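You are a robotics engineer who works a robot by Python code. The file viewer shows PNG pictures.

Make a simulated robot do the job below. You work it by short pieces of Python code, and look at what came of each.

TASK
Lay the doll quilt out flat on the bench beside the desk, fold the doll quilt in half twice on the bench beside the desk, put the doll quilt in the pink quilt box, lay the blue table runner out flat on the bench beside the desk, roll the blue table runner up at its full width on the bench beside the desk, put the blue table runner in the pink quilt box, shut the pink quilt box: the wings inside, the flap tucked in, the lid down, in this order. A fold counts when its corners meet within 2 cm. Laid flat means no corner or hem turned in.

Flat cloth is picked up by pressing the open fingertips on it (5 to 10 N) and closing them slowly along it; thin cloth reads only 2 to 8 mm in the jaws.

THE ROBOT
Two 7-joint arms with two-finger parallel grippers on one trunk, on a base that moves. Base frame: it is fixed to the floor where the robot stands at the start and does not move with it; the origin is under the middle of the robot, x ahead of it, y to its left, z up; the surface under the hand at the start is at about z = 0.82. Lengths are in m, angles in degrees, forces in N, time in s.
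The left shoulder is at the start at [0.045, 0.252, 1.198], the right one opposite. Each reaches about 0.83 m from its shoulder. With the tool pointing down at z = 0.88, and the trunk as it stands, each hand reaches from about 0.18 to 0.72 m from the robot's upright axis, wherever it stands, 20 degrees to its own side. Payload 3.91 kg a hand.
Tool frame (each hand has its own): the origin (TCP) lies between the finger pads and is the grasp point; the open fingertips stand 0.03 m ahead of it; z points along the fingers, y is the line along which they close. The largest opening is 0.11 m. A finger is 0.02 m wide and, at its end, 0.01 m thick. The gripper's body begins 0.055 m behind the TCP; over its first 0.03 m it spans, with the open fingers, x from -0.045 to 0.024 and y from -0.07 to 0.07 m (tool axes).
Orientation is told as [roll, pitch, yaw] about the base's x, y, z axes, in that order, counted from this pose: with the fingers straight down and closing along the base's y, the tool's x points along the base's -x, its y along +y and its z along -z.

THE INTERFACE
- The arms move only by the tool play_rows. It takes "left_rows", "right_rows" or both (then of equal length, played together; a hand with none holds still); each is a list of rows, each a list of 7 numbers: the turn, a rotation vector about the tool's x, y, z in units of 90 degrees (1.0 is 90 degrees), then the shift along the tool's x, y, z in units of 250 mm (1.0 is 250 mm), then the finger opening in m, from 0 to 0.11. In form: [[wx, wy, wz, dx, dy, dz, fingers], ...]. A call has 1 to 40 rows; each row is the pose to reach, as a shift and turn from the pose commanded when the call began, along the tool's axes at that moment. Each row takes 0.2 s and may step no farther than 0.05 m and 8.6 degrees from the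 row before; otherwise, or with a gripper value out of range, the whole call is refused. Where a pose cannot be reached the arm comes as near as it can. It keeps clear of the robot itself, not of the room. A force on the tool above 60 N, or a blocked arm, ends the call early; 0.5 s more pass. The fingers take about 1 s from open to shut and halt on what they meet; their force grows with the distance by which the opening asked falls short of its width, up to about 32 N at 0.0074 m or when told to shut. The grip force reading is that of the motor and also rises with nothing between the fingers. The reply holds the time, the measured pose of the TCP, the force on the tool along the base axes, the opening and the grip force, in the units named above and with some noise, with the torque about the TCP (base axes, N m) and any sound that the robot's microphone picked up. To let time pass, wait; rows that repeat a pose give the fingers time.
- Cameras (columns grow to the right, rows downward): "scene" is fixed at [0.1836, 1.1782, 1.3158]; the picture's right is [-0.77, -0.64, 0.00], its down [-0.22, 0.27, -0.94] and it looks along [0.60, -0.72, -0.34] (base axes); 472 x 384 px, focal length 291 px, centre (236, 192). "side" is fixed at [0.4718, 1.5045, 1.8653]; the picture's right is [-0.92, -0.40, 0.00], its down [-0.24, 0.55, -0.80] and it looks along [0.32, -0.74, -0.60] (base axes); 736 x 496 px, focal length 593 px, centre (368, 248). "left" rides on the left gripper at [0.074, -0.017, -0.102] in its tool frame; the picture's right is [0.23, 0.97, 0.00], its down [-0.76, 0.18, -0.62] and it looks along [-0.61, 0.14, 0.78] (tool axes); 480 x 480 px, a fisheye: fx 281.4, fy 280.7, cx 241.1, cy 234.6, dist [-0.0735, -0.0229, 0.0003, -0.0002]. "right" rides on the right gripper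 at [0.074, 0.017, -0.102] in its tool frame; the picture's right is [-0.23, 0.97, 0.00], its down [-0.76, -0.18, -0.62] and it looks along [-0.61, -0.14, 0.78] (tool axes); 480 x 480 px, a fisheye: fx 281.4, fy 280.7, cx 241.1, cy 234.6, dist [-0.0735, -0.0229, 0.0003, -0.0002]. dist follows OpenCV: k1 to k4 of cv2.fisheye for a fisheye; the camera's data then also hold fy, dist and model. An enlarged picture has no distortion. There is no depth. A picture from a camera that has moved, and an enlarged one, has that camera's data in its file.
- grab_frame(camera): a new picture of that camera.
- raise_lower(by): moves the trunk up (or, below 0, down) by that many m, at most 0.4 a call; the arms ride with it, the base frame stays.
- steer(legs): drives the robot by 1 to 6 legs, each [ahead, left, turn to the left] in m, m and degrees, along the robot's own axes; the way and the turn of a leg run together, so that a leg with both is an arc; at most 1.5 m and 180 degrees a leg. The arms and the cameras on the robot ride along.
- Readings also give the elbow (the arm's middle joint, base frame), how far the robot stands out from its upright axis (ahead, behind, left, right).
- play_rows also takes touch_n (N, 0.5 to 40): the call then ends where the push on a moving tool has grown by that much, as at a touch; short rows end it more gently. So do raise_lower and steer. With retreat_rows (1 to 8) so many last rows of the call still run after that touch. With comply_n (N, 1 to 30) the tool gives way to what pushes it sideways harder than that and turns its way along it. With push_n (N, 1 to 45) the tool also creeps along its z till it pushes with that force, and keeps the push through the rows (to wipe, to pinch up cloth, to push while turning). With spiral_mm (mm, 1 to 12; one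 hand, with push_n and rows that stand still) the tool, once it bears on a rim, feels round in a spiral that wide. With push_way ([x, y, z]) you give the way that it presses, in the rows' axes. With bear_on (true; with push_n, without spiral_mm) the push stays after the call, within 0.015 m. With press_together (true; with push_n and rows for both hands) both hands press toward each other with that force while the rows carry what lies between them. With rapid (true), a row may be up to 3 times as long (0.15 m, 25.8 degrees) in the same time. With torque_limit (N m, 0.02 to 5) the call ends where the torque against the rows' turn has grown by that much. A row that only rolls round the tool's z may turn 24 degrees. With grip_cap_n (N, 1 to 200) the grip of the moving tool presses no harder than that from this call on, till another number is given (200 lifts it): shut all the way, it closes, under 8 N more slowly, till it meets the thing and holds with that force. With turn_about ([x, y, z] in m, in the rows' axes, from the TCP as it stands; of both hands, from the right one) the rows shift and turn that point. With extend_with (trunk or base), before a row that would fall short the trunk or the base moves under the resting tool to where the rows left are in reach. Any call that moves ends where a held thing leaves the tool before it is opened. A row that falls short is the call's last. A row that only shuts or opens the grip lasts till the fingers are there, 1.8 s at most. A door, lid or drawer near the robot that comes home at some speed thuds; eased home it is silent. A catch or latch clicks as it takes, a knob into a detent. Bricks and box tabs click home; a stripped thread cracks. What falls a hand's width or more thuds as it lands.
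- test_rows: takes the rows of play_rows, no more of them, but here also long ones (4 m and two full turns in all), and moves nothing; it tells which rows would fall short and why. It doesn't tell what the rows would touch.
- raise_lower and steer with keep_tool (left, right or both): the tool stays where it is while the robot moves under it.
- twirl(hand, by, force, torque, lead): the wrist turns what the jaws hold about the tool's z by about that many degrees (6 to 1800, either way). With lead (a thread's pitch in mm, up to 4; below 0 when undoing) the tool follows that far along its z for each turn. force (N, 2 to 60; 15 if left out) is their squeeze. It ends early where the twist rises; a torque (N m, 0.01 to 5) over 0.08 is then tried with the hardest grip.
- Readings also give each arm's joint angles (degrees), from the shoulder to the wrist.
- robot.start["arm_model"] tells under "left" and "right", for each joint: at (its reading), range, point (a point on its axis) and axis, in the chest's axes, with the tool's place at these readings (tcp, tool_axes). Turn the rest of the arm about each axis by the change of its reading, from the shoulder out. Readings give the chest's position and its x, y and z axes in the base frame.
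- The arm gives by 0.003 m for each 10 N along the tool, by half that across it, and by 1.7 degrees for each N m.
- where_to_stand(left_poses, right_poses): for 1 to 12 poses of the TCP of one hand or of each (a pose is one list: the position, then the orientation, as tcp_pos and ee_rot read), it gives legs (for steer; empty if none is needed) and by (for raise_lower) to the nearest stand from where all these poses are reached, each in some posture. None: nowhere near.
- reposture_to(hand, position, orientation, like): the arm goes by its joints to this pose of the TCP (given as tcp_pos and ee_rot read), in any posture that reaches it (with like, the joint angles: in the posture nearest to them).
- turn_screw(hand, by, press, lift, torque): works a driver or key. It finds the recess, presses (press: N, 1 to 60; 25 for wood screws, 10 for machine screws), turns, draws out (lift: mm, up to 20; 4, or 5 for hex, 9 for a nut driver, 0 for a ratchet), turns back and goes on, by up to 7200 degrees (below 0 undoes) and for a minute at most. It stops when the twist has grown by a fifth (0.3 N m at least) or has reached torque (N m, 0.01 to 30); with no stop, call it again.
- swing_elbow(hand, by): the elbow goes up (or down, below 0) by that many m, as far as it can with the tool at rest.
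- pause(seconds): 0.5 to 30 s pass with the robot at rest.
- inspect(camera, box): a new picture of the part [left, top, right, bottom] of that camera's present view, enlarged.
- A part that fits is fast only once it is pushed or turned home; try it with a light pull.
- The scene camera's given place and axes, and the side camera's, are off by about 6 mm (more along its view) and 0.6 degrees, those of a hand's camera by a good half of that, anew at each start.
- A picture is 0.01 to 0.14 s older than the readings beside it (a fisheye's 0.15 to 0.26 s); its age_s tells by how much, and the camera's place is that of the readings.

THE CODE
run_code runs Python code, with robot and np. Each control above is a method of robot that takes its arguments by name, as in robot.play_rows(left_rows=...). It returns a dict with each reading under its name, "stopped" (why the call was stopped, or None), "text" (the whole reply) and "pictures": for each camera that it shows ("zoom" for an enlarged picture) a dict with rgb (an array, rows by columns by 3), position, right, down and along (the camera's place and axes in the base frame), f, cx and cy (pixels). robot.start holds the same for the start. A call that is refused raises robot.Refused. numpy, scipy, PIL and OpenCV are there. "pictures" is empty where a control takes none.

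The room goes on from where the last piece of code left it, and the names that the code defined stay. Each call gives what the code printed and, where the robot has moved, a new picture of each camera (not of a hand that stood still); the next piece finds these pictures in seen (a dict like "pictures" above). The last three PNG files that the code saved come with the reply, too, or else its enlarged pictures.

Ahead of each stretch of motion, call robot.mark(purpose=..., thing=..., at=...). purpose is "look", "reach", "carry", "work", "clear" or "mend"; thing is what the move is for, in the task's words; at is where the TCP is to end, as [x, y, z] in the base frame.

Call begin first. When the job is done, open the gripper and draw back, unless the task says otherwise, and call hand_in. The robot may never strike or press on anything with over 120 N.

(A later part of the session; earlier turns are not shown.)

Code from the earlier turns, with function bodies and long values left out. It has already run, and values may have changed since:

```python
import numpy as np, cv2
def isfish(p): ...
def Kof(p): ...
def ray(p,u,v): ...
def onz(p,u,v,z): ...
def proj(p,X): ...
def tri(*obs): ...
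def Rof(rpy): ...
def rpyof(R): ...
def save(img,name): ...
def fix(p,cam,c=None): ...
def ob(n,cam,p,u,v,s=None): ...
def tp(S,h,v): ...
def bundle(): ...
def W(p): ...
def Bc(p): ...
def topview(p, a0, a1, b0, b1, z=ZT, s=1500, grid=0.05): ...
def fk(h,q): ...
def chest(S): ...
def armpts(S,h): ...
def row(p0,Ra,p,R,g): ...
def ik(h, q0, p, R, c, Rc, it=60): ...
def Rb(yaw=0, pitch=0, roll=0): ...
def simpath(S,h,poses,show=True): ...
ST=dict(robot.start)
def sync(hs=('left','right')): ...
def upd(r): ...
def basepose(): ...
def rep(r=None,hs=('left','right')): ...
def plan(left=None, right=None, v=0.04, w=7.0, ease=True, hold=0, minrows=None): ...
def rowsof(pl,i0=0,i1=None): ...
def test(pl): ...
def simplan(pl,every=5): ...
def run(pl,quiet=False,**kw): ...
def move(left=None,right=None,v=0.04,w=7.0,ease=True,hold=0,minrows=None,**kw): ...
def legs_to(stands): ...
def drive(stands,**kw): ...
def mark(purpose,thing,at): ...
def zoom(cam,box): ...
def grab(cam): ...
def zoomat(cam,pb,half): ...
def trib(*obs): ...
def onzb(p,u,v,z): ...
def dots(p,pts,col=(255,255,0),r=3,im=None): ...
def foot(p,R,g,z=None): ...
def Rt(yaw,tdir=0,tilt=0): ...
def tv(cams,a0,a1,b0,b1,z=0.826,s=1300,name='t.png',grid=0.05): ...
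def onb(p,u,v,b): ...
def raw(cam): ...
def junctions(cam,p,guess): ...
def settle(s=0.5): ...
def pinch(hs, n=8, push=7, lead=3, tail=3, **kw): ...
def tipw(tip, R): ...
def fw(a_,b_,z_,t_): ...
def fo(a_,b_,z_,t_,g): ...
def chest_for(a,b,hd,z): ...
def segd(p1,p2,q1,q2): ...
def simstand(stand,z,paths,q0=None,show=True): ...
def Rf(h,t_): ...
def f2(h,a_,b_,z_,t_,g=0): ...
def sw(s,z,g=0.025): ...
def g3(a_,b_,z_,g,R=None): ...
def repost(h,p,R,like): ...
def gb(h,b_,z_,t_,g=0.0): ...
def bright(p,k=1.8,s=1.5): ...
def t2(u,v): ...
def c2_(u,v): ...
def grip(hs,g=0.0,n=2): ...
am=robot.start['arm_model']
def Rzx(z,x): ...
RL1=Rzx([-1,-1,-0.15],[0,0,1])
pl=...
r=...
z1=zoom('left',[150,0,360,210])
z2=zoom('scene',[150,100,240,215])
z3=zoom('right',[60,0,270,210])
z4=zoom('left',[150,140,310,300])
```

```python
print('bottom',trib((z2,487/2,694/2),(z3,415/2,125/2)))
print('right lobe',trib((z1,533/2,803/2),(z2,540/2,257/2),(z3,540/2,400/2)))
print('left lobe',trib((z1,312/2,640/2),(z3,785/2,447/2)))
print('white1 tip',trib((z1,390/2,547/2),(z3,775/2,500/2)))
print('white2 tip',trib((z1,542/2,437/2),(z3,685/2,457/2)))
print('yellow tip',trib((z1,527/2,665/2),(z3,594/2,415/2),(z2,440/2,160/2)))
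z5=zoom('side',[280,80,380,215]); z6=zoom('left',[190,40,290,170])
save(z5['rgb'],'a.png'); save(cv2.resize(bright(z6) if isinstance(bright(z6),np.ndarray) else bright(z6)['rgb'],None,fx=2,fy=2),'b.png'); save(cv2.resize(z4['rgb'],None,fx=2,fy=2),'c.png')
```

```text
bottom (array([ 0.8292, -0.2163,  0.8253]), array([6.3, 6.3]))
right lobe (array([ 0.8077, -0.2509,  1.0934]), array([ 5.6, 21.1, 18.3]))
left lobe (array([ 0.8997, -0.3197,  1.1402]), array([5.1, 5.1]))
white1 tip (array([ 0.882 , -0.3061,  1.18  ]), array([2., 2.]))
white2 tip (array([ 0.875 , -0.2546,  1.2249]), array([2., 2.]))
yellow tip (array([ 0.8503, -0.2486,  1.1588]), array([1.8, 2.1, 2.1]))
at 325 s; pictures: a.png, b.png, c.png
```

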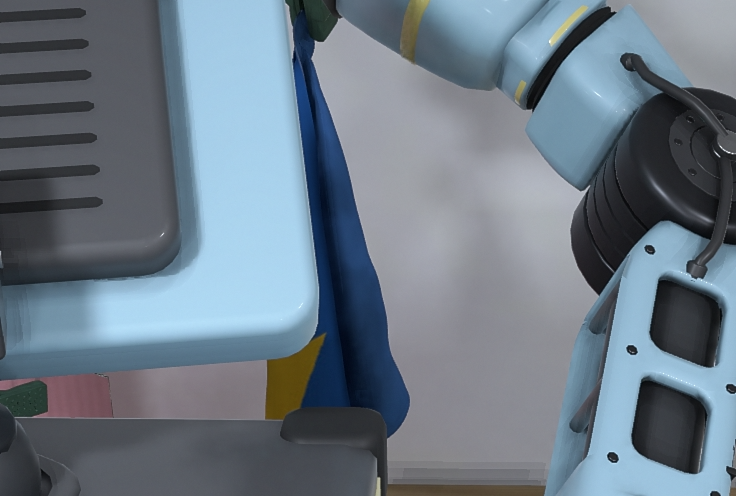

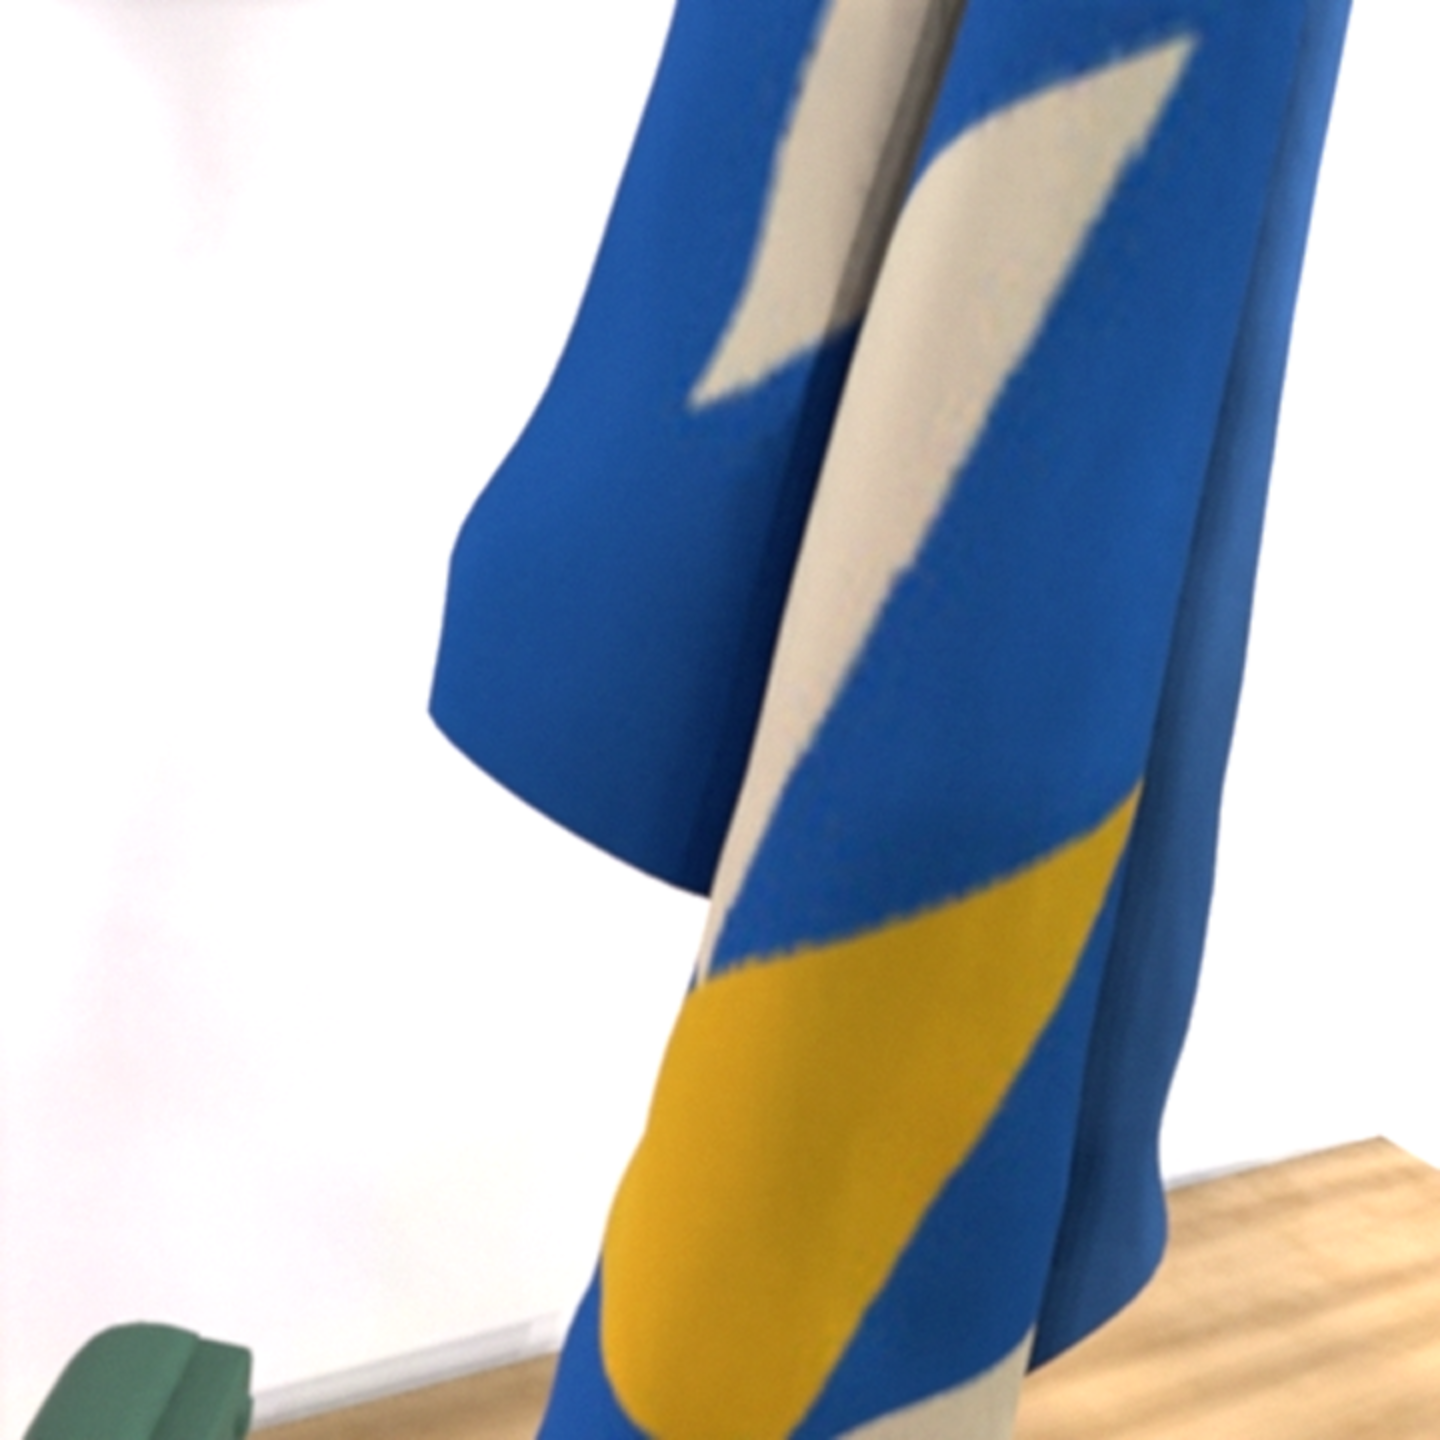

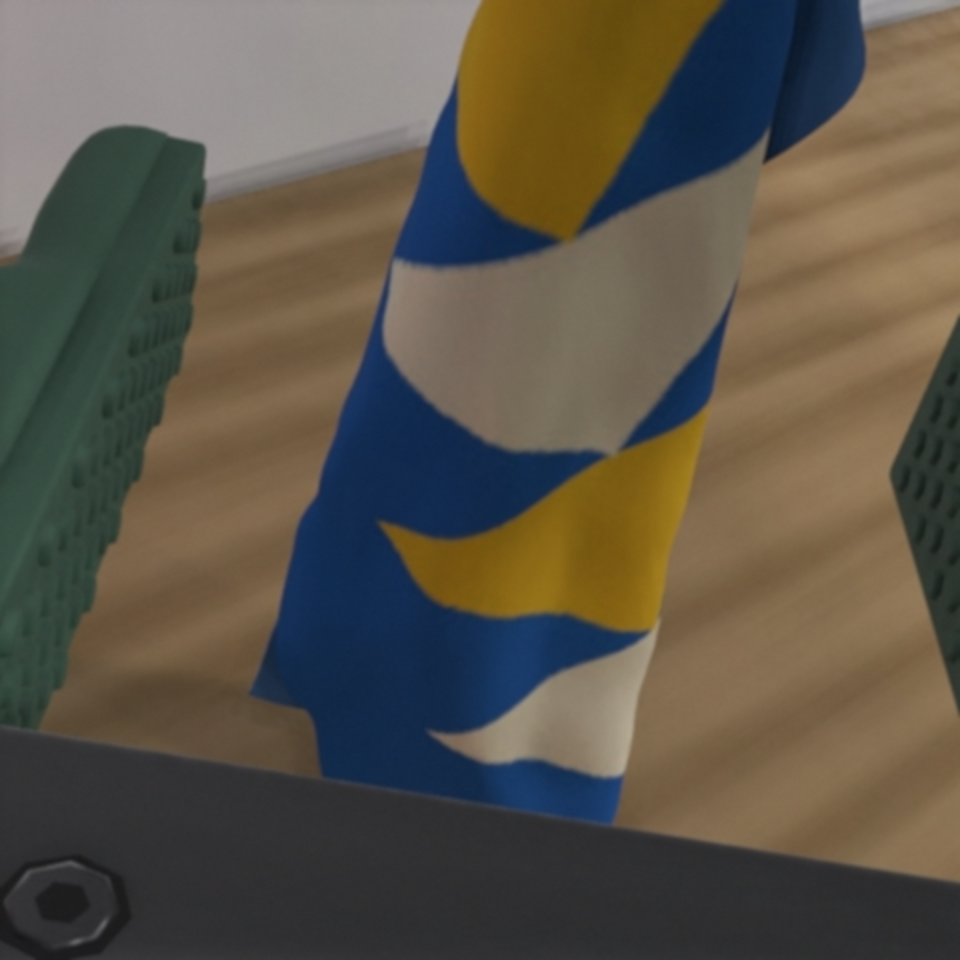

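```python
z7=zoom('right',[165,30,245,130])
save(cv2.resize(bright(z7),None,fx=2,fy=2),'a.png')
print(trib((z1,320/2,592/2),(z3,816/2,535/2)))
print(trib((z1,312/2,640/2),(z3,802/2,465/2)))
print(trib((z1,312/2,640/2),(z3,775/2,442/2)))
print(trib((z1,390/2,695/2),(z3,738/2,440/2)))
print(Bc(z1['position']),Bc(z3['position']))
```

```text
(array([ 0.882 , -0.3461,  1.1523]), array([0.7, 0.7]))
(array([ 0.8981, -0.3276,  1.1394]), array([1.1, 1.1]))
(array([ 0.8992, -0.3169,  1.1401]), array([7.5, 7.5]))
(array([ 0.8793, -0.2993,  1.129 ]), array([3.3, 3.3]))
[ 1.1013 -0.0857  1.2317] [ 0.9054 -0.1833  1.4178]
at 325 s; pictures: a.png
```

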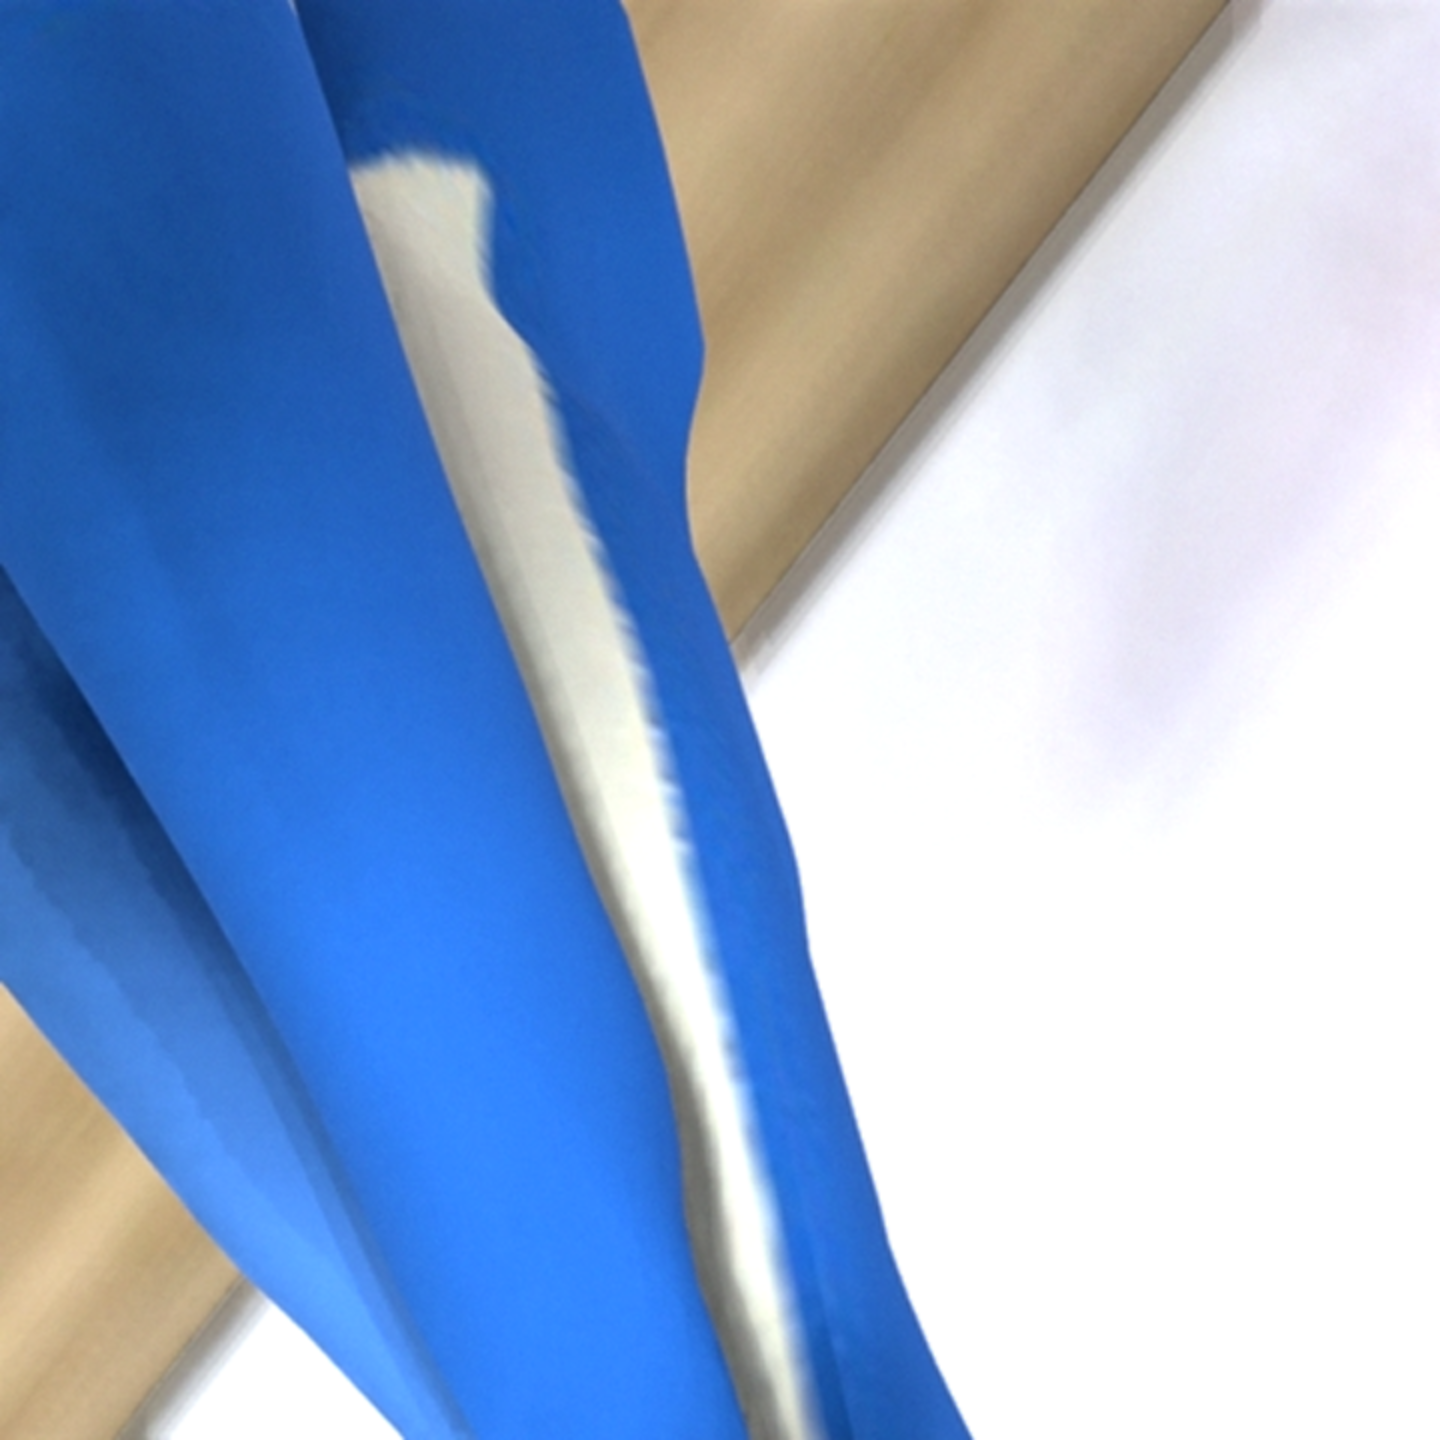

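```python
RL2=Rzx([-1,-0.25,0],[0,0,1])
res=simstand((0.74,0.303,-90),1.2525,{'right':[((0.642,-0.288,1.371),Rt(-120,-90,38)),((0.65,-0.26,1.39),Rt(-55,-40,38)),((0.66,-0.24,1.40),Rt(10,10,38))],
 'left':[((0.81,-0.139,1.148),RL1),((0.81,-0.15,1.17),RL1),((0.80,-0.155,1.19),RL2)]})
mark('carry','blue table runner',(0.66,-0.24,1.40))
r=drive([(0.74,0.303,-90)])
pl=plan(right=[((0.65,-0.265,1.395),Rt(-55,-40,38),0),((0.66,-0.24,1.405),Rt(10,10,38),0)],
        left=[((0.81,-0.15,1.17),Rzx([-1,-0.6,-0.07],[0,0,1]),0.06),((0.81,-0.155,1.195),RL2,0.05)],w=7.0,hold=3)
if test(pl): r=run(pl)
```

```text
right [ 0.642 -0.288  1.371] q [ 122   17  -67   75   66 -100   82] err 0.000 0.0 elb [ 0.42 -0.03  1.36] wr [ 0.64 -0.17  1.52]
  right [ 0.65 -0.26  1.39] q [118  22 -56  73  88 -93  19] err 0.000 0.0 elb [ 0.39 -0.03  1.34] wr [ 0.56 -0.18  1.54]
  right [ 0.66 -0.24  1.4 ] q [ 121   10  -49   43  105 -111  -50] err 0.000 0.0 elb [ 0.45 -0.04  1.36] wr [ 0.54 -0.26  1.55]
  left [ 0.81  -0.139  1.148] q [  79   53  -79  136   -2  -37 -105] err 0.000 0.0 elb [1.24 0.07 1.16] wr [ 0.94 -0.01  1.17]
  left [ 0.81 -0.15  1.17] q [  84   53  -79  135    3  -37 -106] err 0.000 0.0 elb [1.24 0.07 1.17] wr [ 0.94 -0.02  1.19]
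  left [ 0.8   -0.155  1.19 ] q [  97   54  -91  116   10   14 -108] err 0.000 0.0 elb [1.24 0.06 1.22] wr [ 0.98 -0.11  1.19]
  arm gaps [np.float64(0.316), np.float64(0.293), np.float64(0.266)]
legs [[0.0004, -0.209, 0.06]]
  >> stops so far 1
t 328.0 base [  0.736   0.304 -90.058] chest [0.7743, 0.8564, 1.2534] out [0.622, 0.28, 0.567, 0.393]
  left p [ 0.8131 -0.1398  1.1489] z [-0.7  -0.7  -0.11] y [-0.71  0.71  0.  ] F [-0.5  0.5  0. ] w 0.0693 gf 0.2 elb [1.24 0.08 1.16] q [  76   52  -80  133   -2  -35 -104]
  right p [ 0.6449 -0.2881  1.3725] z [ 0.   -0.62 -0.78] y [ 0.87 -0.39  0.31] F [0.  0.3 0.5] w 0.002 gf 32.1 elb [ 0.42 -0.02  1.36] q [118  16 -68  71  66 -98  80]
   wall 15s
23 rows: every row is in reach
  >> left joints allow a turn about the tool's z of [130.0, -330.0]
  >> right joints allow a turn about the tool's z of [230.0, -110.0]
  >> stops so far 1
t 333.2 base [  0.736   0.304 -90.058] chest [0.7728, 0.8556, 1.2528] out [0.621, 0.28, 0.567, 0.345]
  left p [ 0.8073 -0.1551  1.194 ] z [-0.97 -0.24  0.  ] y [-0.24  0.97 -0.  ] F [ 0.9  0.6 -0.1] w 0.0507 gf 0.1 elb [1.24 0.07 1.22] q [  91   53  -89  114    5   16 -103]
  right p [ 0.6581 -0.2414  1.4053] z [ 0.61  0.11 -0.79] y [-0.17  0.98  0.  ] F [-0.1  0.4  0.6] w 0.002 gf 32.1 elb [ 0.48 -0.02  1.38] q [ 119    7  -48   32  101 -113  -57]
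   (23 rows, wall 31s)
at 333 s; pictures: scene, right, left, side
```

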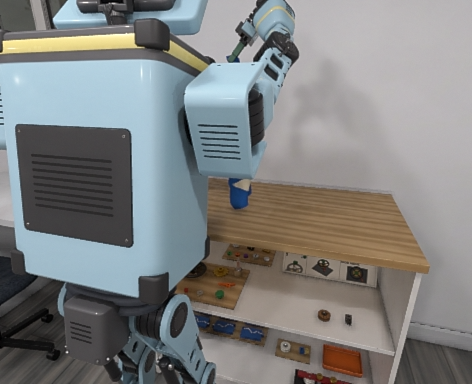

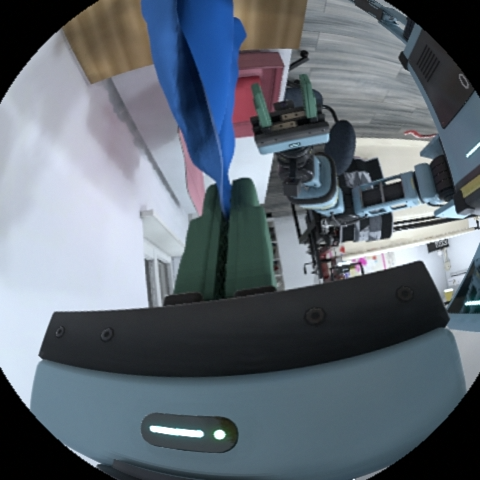

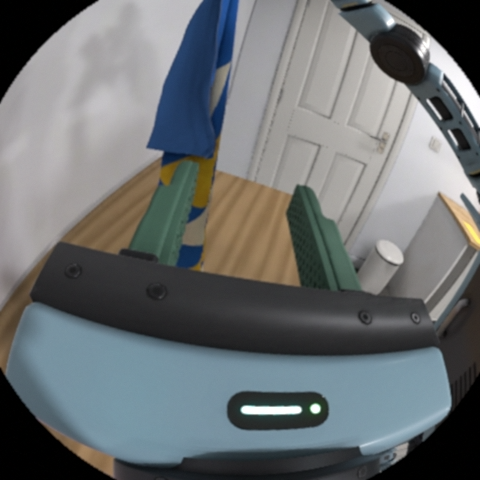

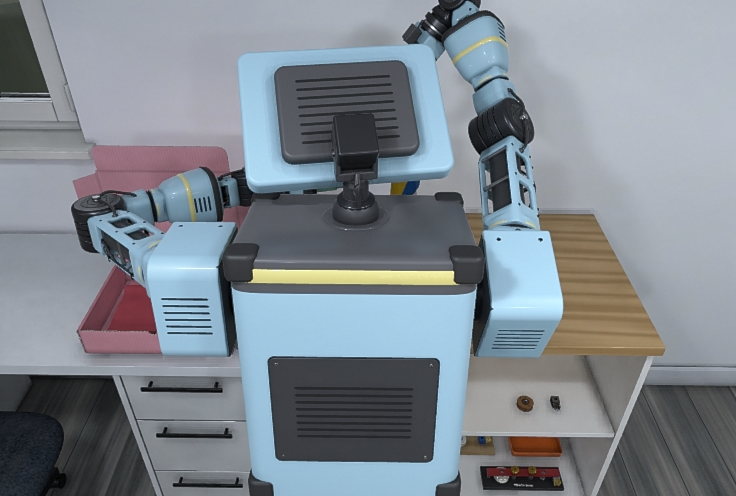

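```python
z1=zoom('left',[110,20,290,200]); z3=zoom('right',[130,0,300,170])
save(cv2.resize(z1['rgb'],None,fx=2,fy=2),'a.png'); save(cv2.resize(z3['rgb'],None,fx=2,fy=2),'c.png')
```

```text
at 334 s; pictures: a.png, c.png
```

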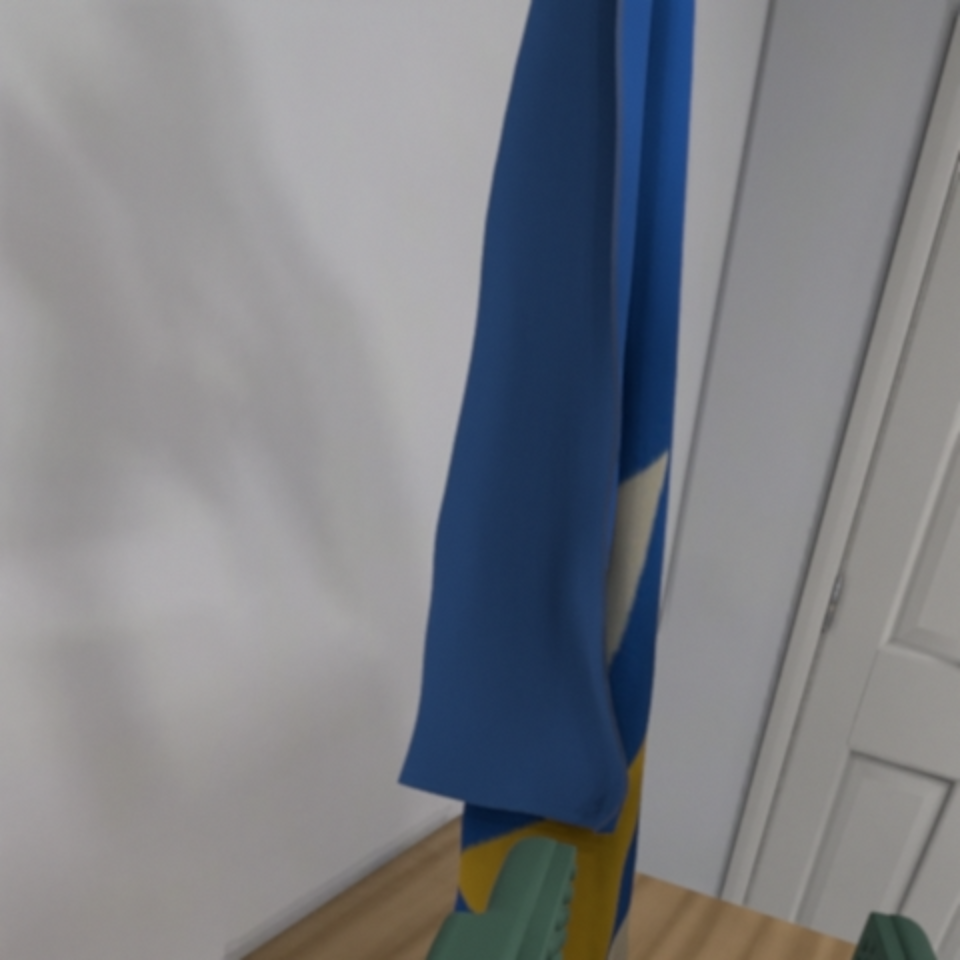

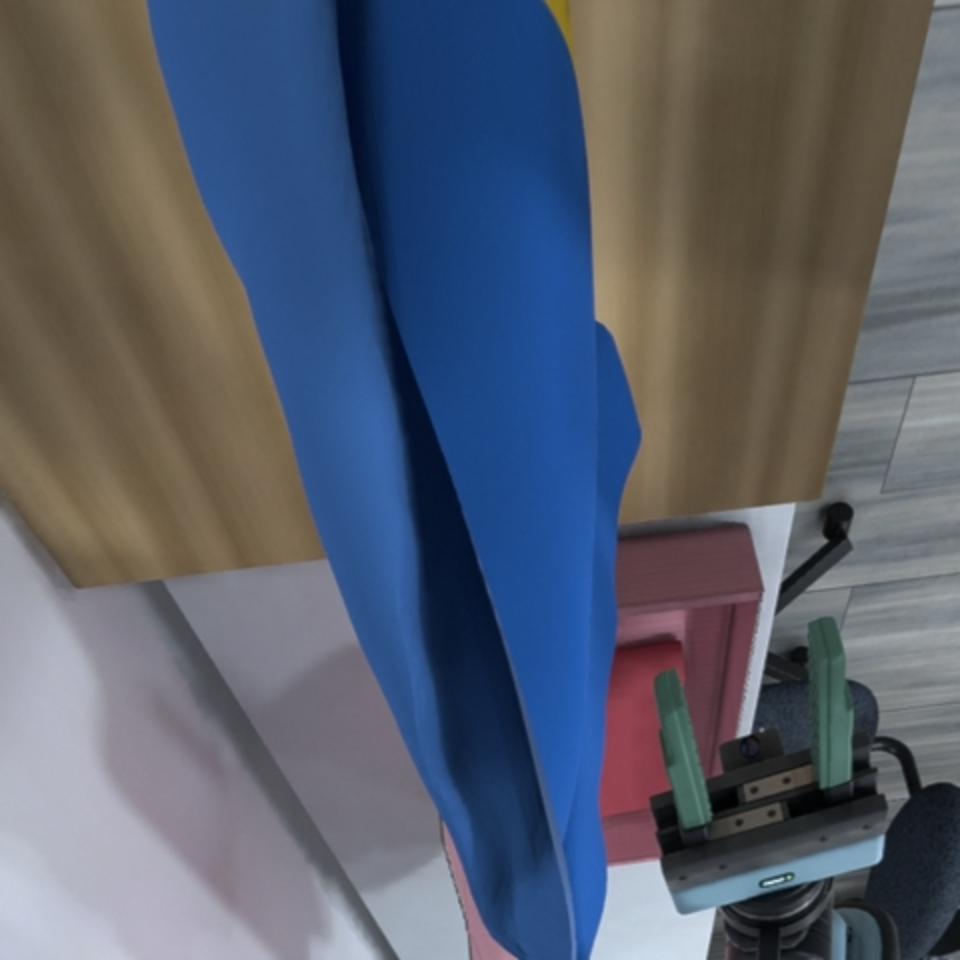

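```python
for a_,b_ in [((612,830),(641,437)),((627,790),(641,437)),((603,832),(612,335)),((612,830),(612,335)),((605,690),(620,500)),((560,820),(597,320))]:
    print(a_,b_,trib((z1,a_[0]/2,a_[1]/2),(z3,b_[0]/2,b_[1]/2)))
z6=zoom('left',[170,110,250,190]); save(cv2.resize(bright(z6),None,fx=.7,fy=.7),'a.png')
z7=zoom('right',[210,0,290,80]); save(cv2.resize(bright(z7),None,fx=.7,fy=.7),'b.png')
print(bright(z6).shape)
# left tip check from the right camera
for u,v in [(668,672),(824,620)]: print(Bc(ray(z3,u/2,v/2)[0]+ray(z3,u/2,v/2)[1]*0.33).round(3))
R=Rof(ST['left_ee_rot']); p=np.array(ST['left_tcp_pos'])
for s in(-1,1): print(proj(z3,p+R@np.array([0,s*0.030,0.03]))*2)
```

```text
(612, 830) (641, 437) (array([ 0.7088, -0.2032,  1.1747]), array([1.9, 1.9]))
(627, 790) (641, 437) (array([ 0.7024, -0.2038,  1.184 ]), array([0.9, 0.9]))
(603, 832) (612, 335) (array([ 0.6891, -0.2108,  1.1644]), array([2.3, 2.3]))
(612, 830) (612, 335) (array([ 0.6882, -0.2097,  1.1654]), array([1., 1.]))
(605, 690) (620, 500) (array([ 0.7029, -0.2136,  1.2071]), array([1., 1.]))
(560, 820) (597, 320) (array([ 0.6878, -0.2195,  1.1634]), array([7.3, 7.3]))
(720, 720, 3)
[ 0.764 -0.195  1.208]
[ 0.748 -0.141  1.21 ]
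[669.7581 688.0548]
[819.9405 638.2944]
at 334 s; pictures: a.png, b.png
```

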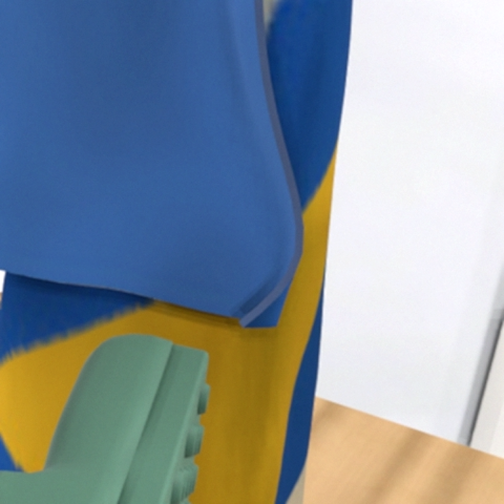

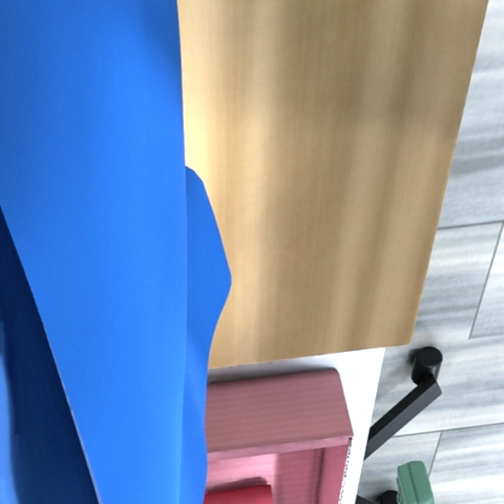

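```python
RL3=Rzx([-1,-0.2,0],[0,0,1])
mark('reach','blue table runner (second corner)',(0.712,-0.208,1.185))
pl=plan(left=[((0.765,-0.196,1.187),RL3,0.045),((0.712,-0.208,1.185),RL3,0.042)],v=[0.025,0.018])
if test(pl): r=run(pl)
z1=zoom('left',[150,90,330,270]); z3=zoom('right',[170,0,340,170])
save(cv2.resize(z1['rgb'],None,fx=1.6,fy=1.6),'a.png'); save(cv2.resize(z3['rgb'],None,fx=1.6,fy=1.6),'c.png')
```

```text
8 rows: every row is in reach
  >> left joints allow a turn about the tool's z of [120.0, -320.0]
  >> stops so far 1
t 336.5 base [  0.736   0.304 -90.058] chest [0.7729, 0.8555, 1.2526] out [0.62, 0.28, 0.475, 0.347]
  left p [ 0.7086 -0.208   1.185 ] z [-0.98 -0.19 -0.  ] y [-0.19  0.98 -0.  ] F [ 0.4  0.6 -0.3] w 0.0427 gf 0.0 elb [ 1.15 -0.    1.21] q [  92   33  -90   95    5   17 -103]
   (8 rows, wall 11s)
at 337 s; pictures: scene, left, side, a.png, c.png
```

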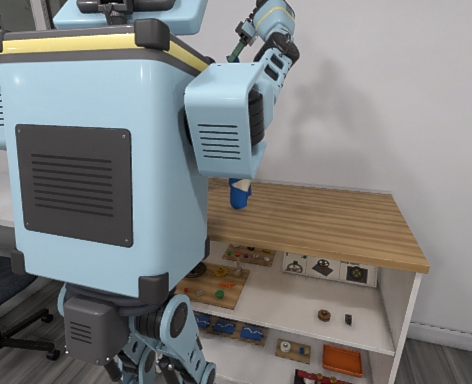

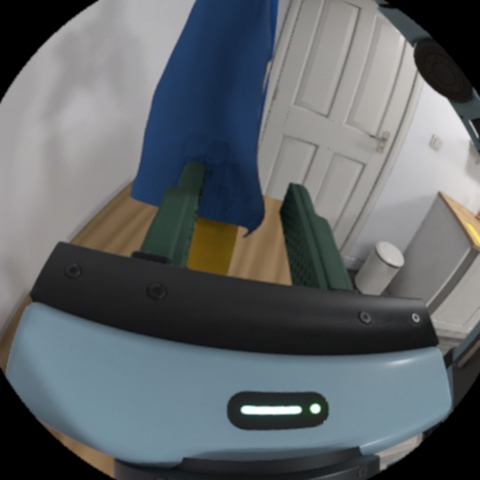

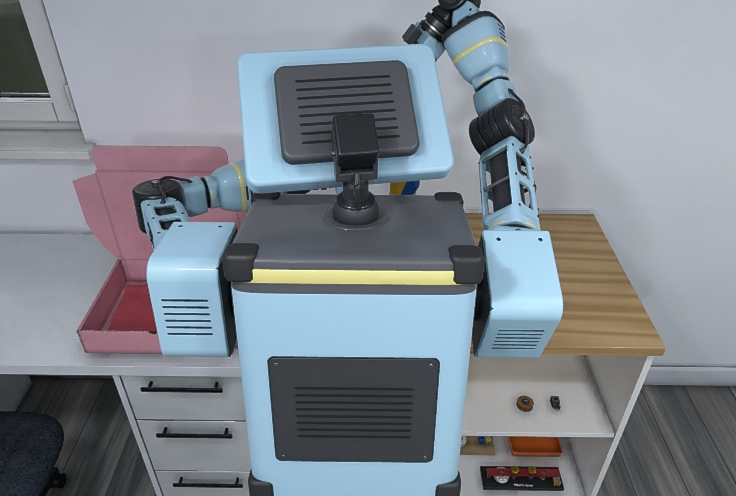

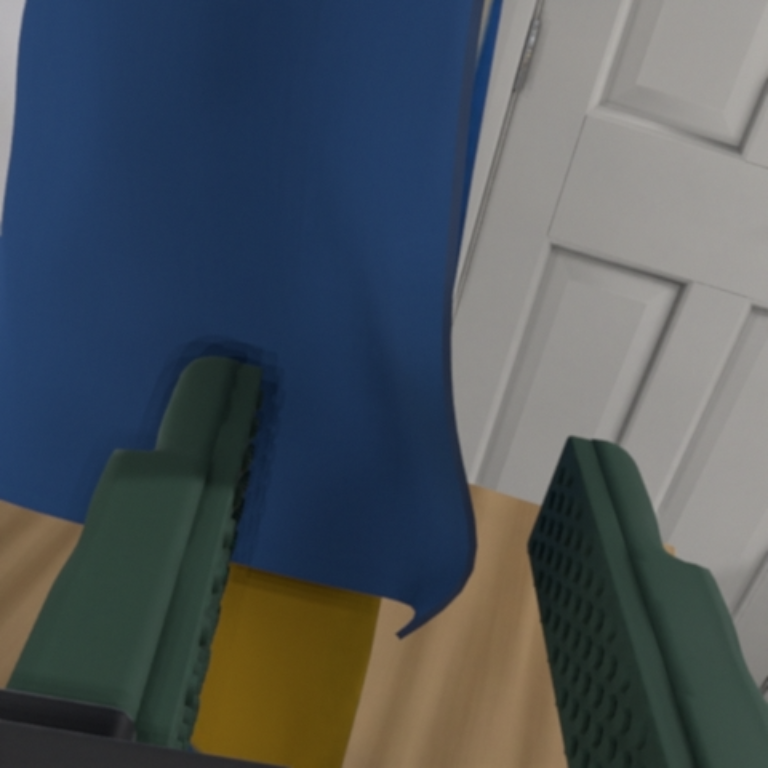

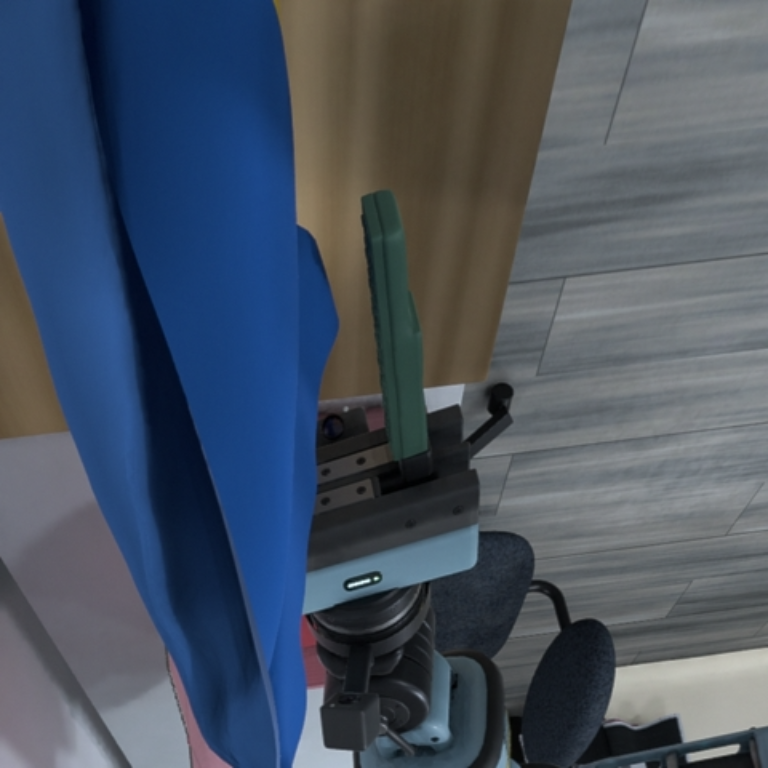

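```python
mark('work','blue table runner (grip second corner)',(0.712,-0.208,1.185))
r=grip(['left'],0.0,n=1)
AC=0.735
RLf=Rzx([-0.25,-1,-0.1],[-1,0,0]); RRf=Rzx([0.3,-1,-0.1],[0,0,-1])
RLm=Rzx([-0.4,-1,-0.5],[-1,0,0]); RRm=Rzx([1,-0.6,-0.6],[0,-0.3,-1])
RLe=Rzx([-0.3,-0.6,-1],[-1,0,0]); RRe=Rzx([0.7,0,-0.8],[0,-1,0])
for cz in (1.2525,1.20):
  print(cz)
  res=simstand((0.736,0.304,-90),cz,{'right':[((0.65,-0.3,1.39),Rzx([1,-0.6,-0.6],[0,0,-1])),((AC-0.1,-0.40,1.36),Rzx([0.6,-1,-0.3],[0,0,-1])),((AC-0.1,-0.52,1.33),RRf),((AC-0.1,-0.54,1.31),RRf),((AC-0.1,-0.3,1.08),RRm),((AC-0.1,-0.06,0.87),RRe)],
   'left':[((0.79,-0.28,1.25),Rzx([-1,-0.8,-0.1],[-0.5,0.5,1])),((AC+0.1,-0.40,1.36),Rzx([-0.5,-1,-0.1],[-1,0,0.2])),((AC+0.1,-0.52,1.33),RLf),((AC+0.1,-0.54,1.31),RLf),((AC+0.1,-0.3,1.08),RLm),((AC+0.1,-0.06,0.87),RLe)]})
```

```text
>> left joints allow a turn about the tool's z of [120.0, -320.0]
  >> stops so far 1
t 337.3 base [  0.736   0.304 -90.058] chest [0.7729, 0.8555, 1.2526] out [0.62, 0.28, 0.475, 0.347]
  left p [ 0.7087 -0.208   1.185 ] z [-0.98 -0.2  -0.  ] y [-0.2   0.98 -0.  ] F [ 0.3  0.1 -0.6] w 0.0019 gf 31.8 elb [ 1.15 -0.    1.21] q [  92   33  -90   95    5   17 -103]
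1.2525
  right [ 0.65 -0.3   1.39] q [104  24 -43  76  88 -73 -10] err 0.000 0.0 elb [ 0.37 -0.04  1.27] wr [ 0.51 -0.21  1.48]
  right [ 0.635 -0.4    1.36 ] q [ 99  22 -49  75  55 -52  15] err 0.000 0.0 elb [ 0.38 -0.04  1.24] wr [ 0.54 -0.24  1.41]
  right [ 0.635 -0.52   1.33 ] q [104   3 -51  33  40 -26  14] err 0.000 0.0 elb [ 0.49 -0.06  1.26] wr [ 0.58 -0.34  1.35]
  right [ 0.635 -0.54   1.31 ] q [108  -5 -46  11  60 -17 -13] err 0.004 0.3 elb [ 0.53 -0.05  1.29] wr [ 0.58 -0.35  1.33]
  right [ 0.635 -0.3    1.08 ] q [ 74  37 -58  90  87 -41 -41] err 0.000 0.0 elb [0.3  0.03 1.12] wr [ 0.49 -0.21  1.17]
  right [ 0.635 -0.06   0.87 ] q [  55   48  -71  111   78  -49 -130] err 0.000 0.0 elb [0.26 0.11 1.07] wr [ 0.51 -0.06  1.01]
  left [ 0.79 -0.28  1.25] q [ 117   42 -103  104   -5   -9 -112] err 0.000 0.0 elb [1.19 0.01 1.3 ] wr [ 0.94 -0.16  1.26]
  left [ 0.835 -0.4    1.36 ] q [ 145   21 -134   80    3  -15 -123] err 0.000 0.0 elb [1.09 0.02 1.44] wr [ 0.92 -0.23  1.38]
  left [ 0.835 -0.52   1.33 ] q [ 128   -1 -147   34   53   -5 -171] err 0.000 0.1 elb [ 0.97 -0.04  1.35] wr [ 0.88 -0.34  1.35]
  left [ 0.835 -0.54   1.31 ] q [ 121   -3 -147   24   52   -2 -171] err 0.008 1.6 elb [ 0.95 -0.05  1.32] wr [ 0.88 -0.35  1.32]
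  left [ 0.835 -0.3    1.08 ] q [ 118   33 -122  106   13  -42 -157] err 0.000 0.0 elb [ 1.15 -0.01  1.3 ] wr [ 0.9  -0.14  1.16]
  left [ 0.835 -0.06   0.87 ] q [  98   30 -130  126   17  -61 -147] err 0.000 0.0 elb [ 1.14 -0.02  1.19] wr [0.88 0.03 1.03]
  arm gaps [np.float64(0.199), np.float64(0.2), np.float64(0.2), np.float64(0.2), np.float64(0.2), np.float64(0.2)]
1.2
  right [ 0.65 -0.3   1.39] q [116  23 -42  73  89 -77  -8] err 0.000 0.0 elb [ 0.38 -0.05  1.25] wr [ 0.51 -0.21  1.48]
  right [ 0.635 -0.4    1.36 ] q [111  22 -49  74  57 -56  16] err 0.000 0.0 elb [ 0.38 -0.06  1.22] wr [ 0.54 -0.24  1.41]
  right [ 0.635 -0.52   1.33 ] q [113   5 -52  38  41 -32  17] err 0.000 0.0 elb [ 0.48 -0.07  1.23] wr [ 0.58 -0.34  1.35]
  right [ 0.635 -0.54   1.31 ] q [115   0 -51  23  50 -25   5] err 0.000 0.0 elb [ 0.51 -0.07  1.24] wr [ 0.58 -0.36  1.33]
  right [ 0.635 -0.3    1.08 ] q [ 85  41 -59  96  87 -44 -33] err 0.000 0.0 elb [0.29 0.01 1.09] wr [ 0.49 -0.21  1.17]
  right [ 0.635 -0.06   0.87 ] q [  66   52  -73  121   78  -51 -122] err 0.000 0.0 elb [0.24 0.09 1.04] wr [ 0.51 -0.06  1.01]
  left [ 0.79 -0.28  1.25] q [ 135   42 -110  107    0  -10 -107] err 0.000 0.0 elb [1.19 0.01 1.3 ] wr [ 0.94 -0.16  1.26]
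  left [ 0.835 -0.4    1.36 ] q [ 160   18 -140   81    6  -11 -117] err 0.000 0.0 elb [1.07 0.03 1.42] wr [ 0.92 -0.23  1.38]
  left [ 0.835 -0.52   1.33 ] q [ 141    1 -147   41   56   -6 -172] err 0.003 1.3 elb [ 0.98 -0.04  1.34] wr [ 0.88 -0.33  1.34]
  left [ 0.835 -0.54   1.31 ] q [ 135   -1 -147   33   55   -4 -172] err 0.007 2.3 elb [ 0.97 -0.05  1.31] wr [ 0.88 -0.35  1.32]
  left [ 0.835 -0.3    1.08 ] q [ 135   32 -127  112   20  -42 -155] err 0.000 0.0 elb [ 1.14 -0.02  1.3 ] wr [ 0.9  -0.14  1.16]
  left [ 0.835 -0.06   0.87 ] q [ 115   28 -134  136   22  -63 -141] err 0.000 0.0 elb [ 1.13 -0.05  1.2 ] wr [0.88 0.03 1.03]
  arm gaps [np.float64(0.199), np.float64(0.2), np.float64(0.2), np.float64(0.2), np.float64(0.2), np.float64(0.2)]
at 337 s; pictures: scene, left, side
```

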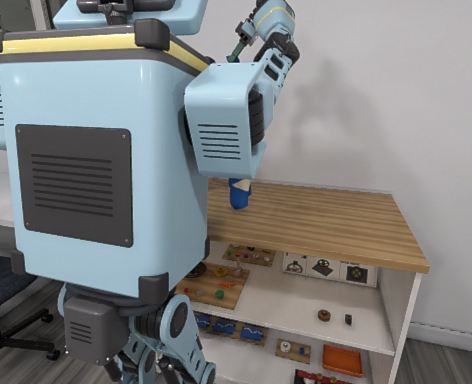

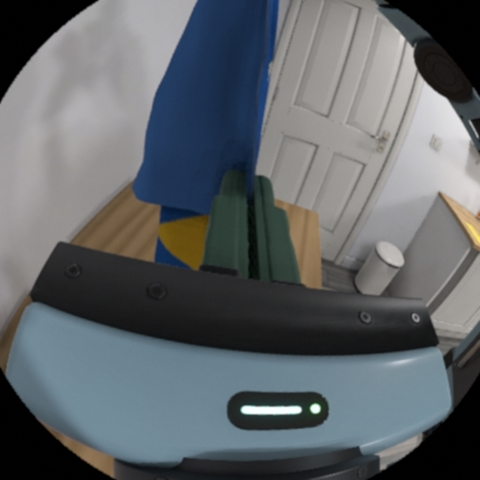

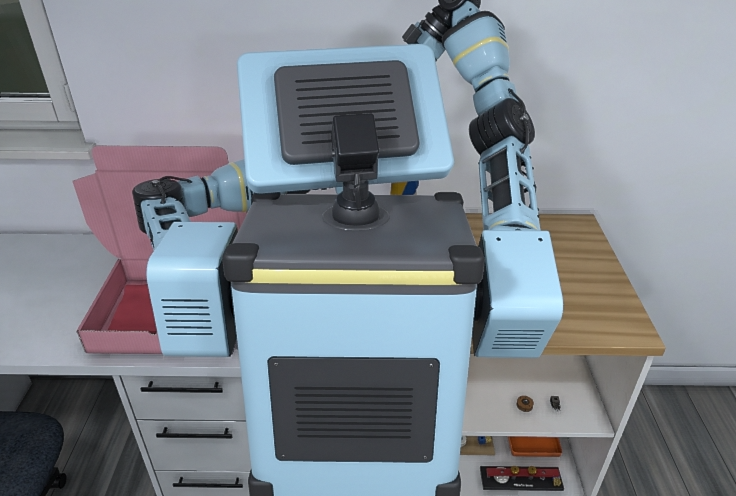

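```python
mark('work','blue table runner (lay out flat)',(AC+0.1,-0.43,1.36))
RL4=Rzx([-0.4,-1,-0.1],[-1,0,0.5]); RR4=Rzx([0.55,-1,-0.25],[0,0,-1])
pl=plan(right=[((0.65,-0.31,1.39),Rzx([1,-0.6,-0.6],[0,0,-1]),0),((AC-0.10,-0.43,1.36),RR4,0)],
        left=[((0.79,-0.30,1.255),Rzx([-1,-1.0,-0.1],[-0.5,0.5,1]),0),((AC+0.105,-0.43,1.36),RL4,0)],v=0.03,w=6,hold=3)
if test(pl): r=run(pl)
```

```text
19 rows: every row is in reach
  >> left joints allow a turn about the tool's z of [90.0, -360.0]
  >> right joints allow a turn about the tool's z of [200.0, -190.0]
  >> stops so far 1
t 341.3 base [  0.736   0.304 -90.058] chest [0.773, 0.8557, 1.2528] out [0.768, 0.28, 0.401, 0.418]
  left p [ 0.8374 -0.4296  1.3586] z [-0.37 -0.92 -0.1 ] y [-0.43  0.26 -0.86] F [-0.  -0.5 -0.5] w 0.0019 gf 32.2 elb [1.06 0.01 1.42] q [ 135   16 -132   67   19  -14 -124]
  right p [ 0.632  -0.4321  1.3594] z [ 0.47 -0.85 -0.21] y [0.87 0.49 0.  ] F [ 1.8 -0.   0. ] w 0.0019 gf 32.3 elb [ 0.41 -0.03  1.26] q [ 98  19 -53  61  59 -43   9]
   (19 rows, wall 29s)
at 341 s; pictures: scene, right, left, side
```

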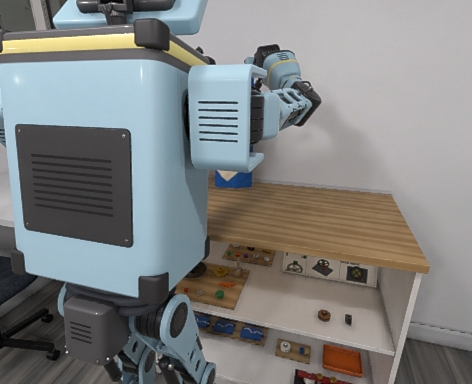

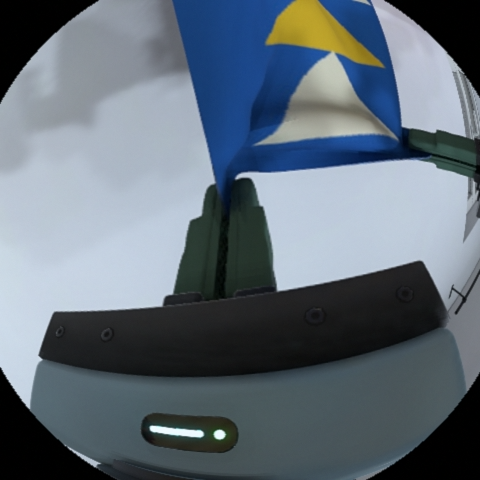

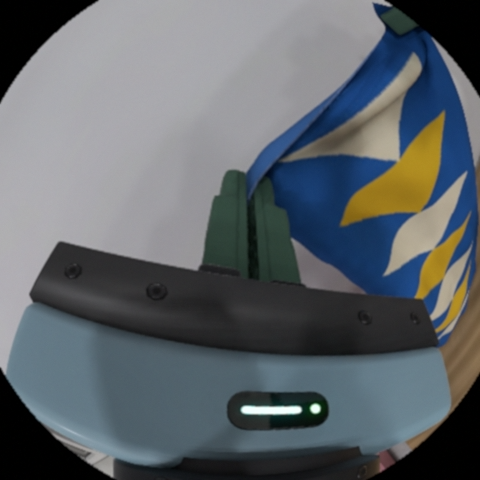

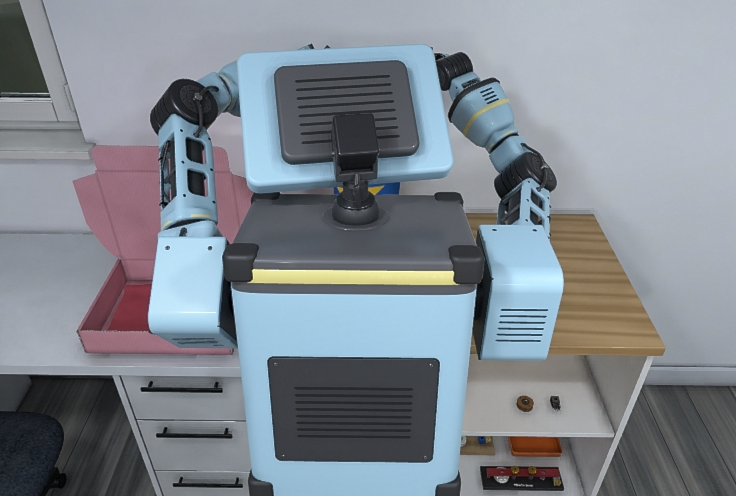

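```python
z2=zoom('scene',[195,150,275,215]); z1=zoom('left',[350,200,480,370]); z3=zoom('right',[150,0,440,240])
save(cv2.resize(z2['rgb'],None,fx=2,fy=2),'a.png'); save(cv2.resize(z1['rgb'],None,fx=1.6,fy=1.6),'b.png'); save(cv2.resize(z3['rgb'],None,fx=1.6,fy=1.6),'c.png')
```

```text
at 344 s; pictures: a.png, b.png, c.png
```

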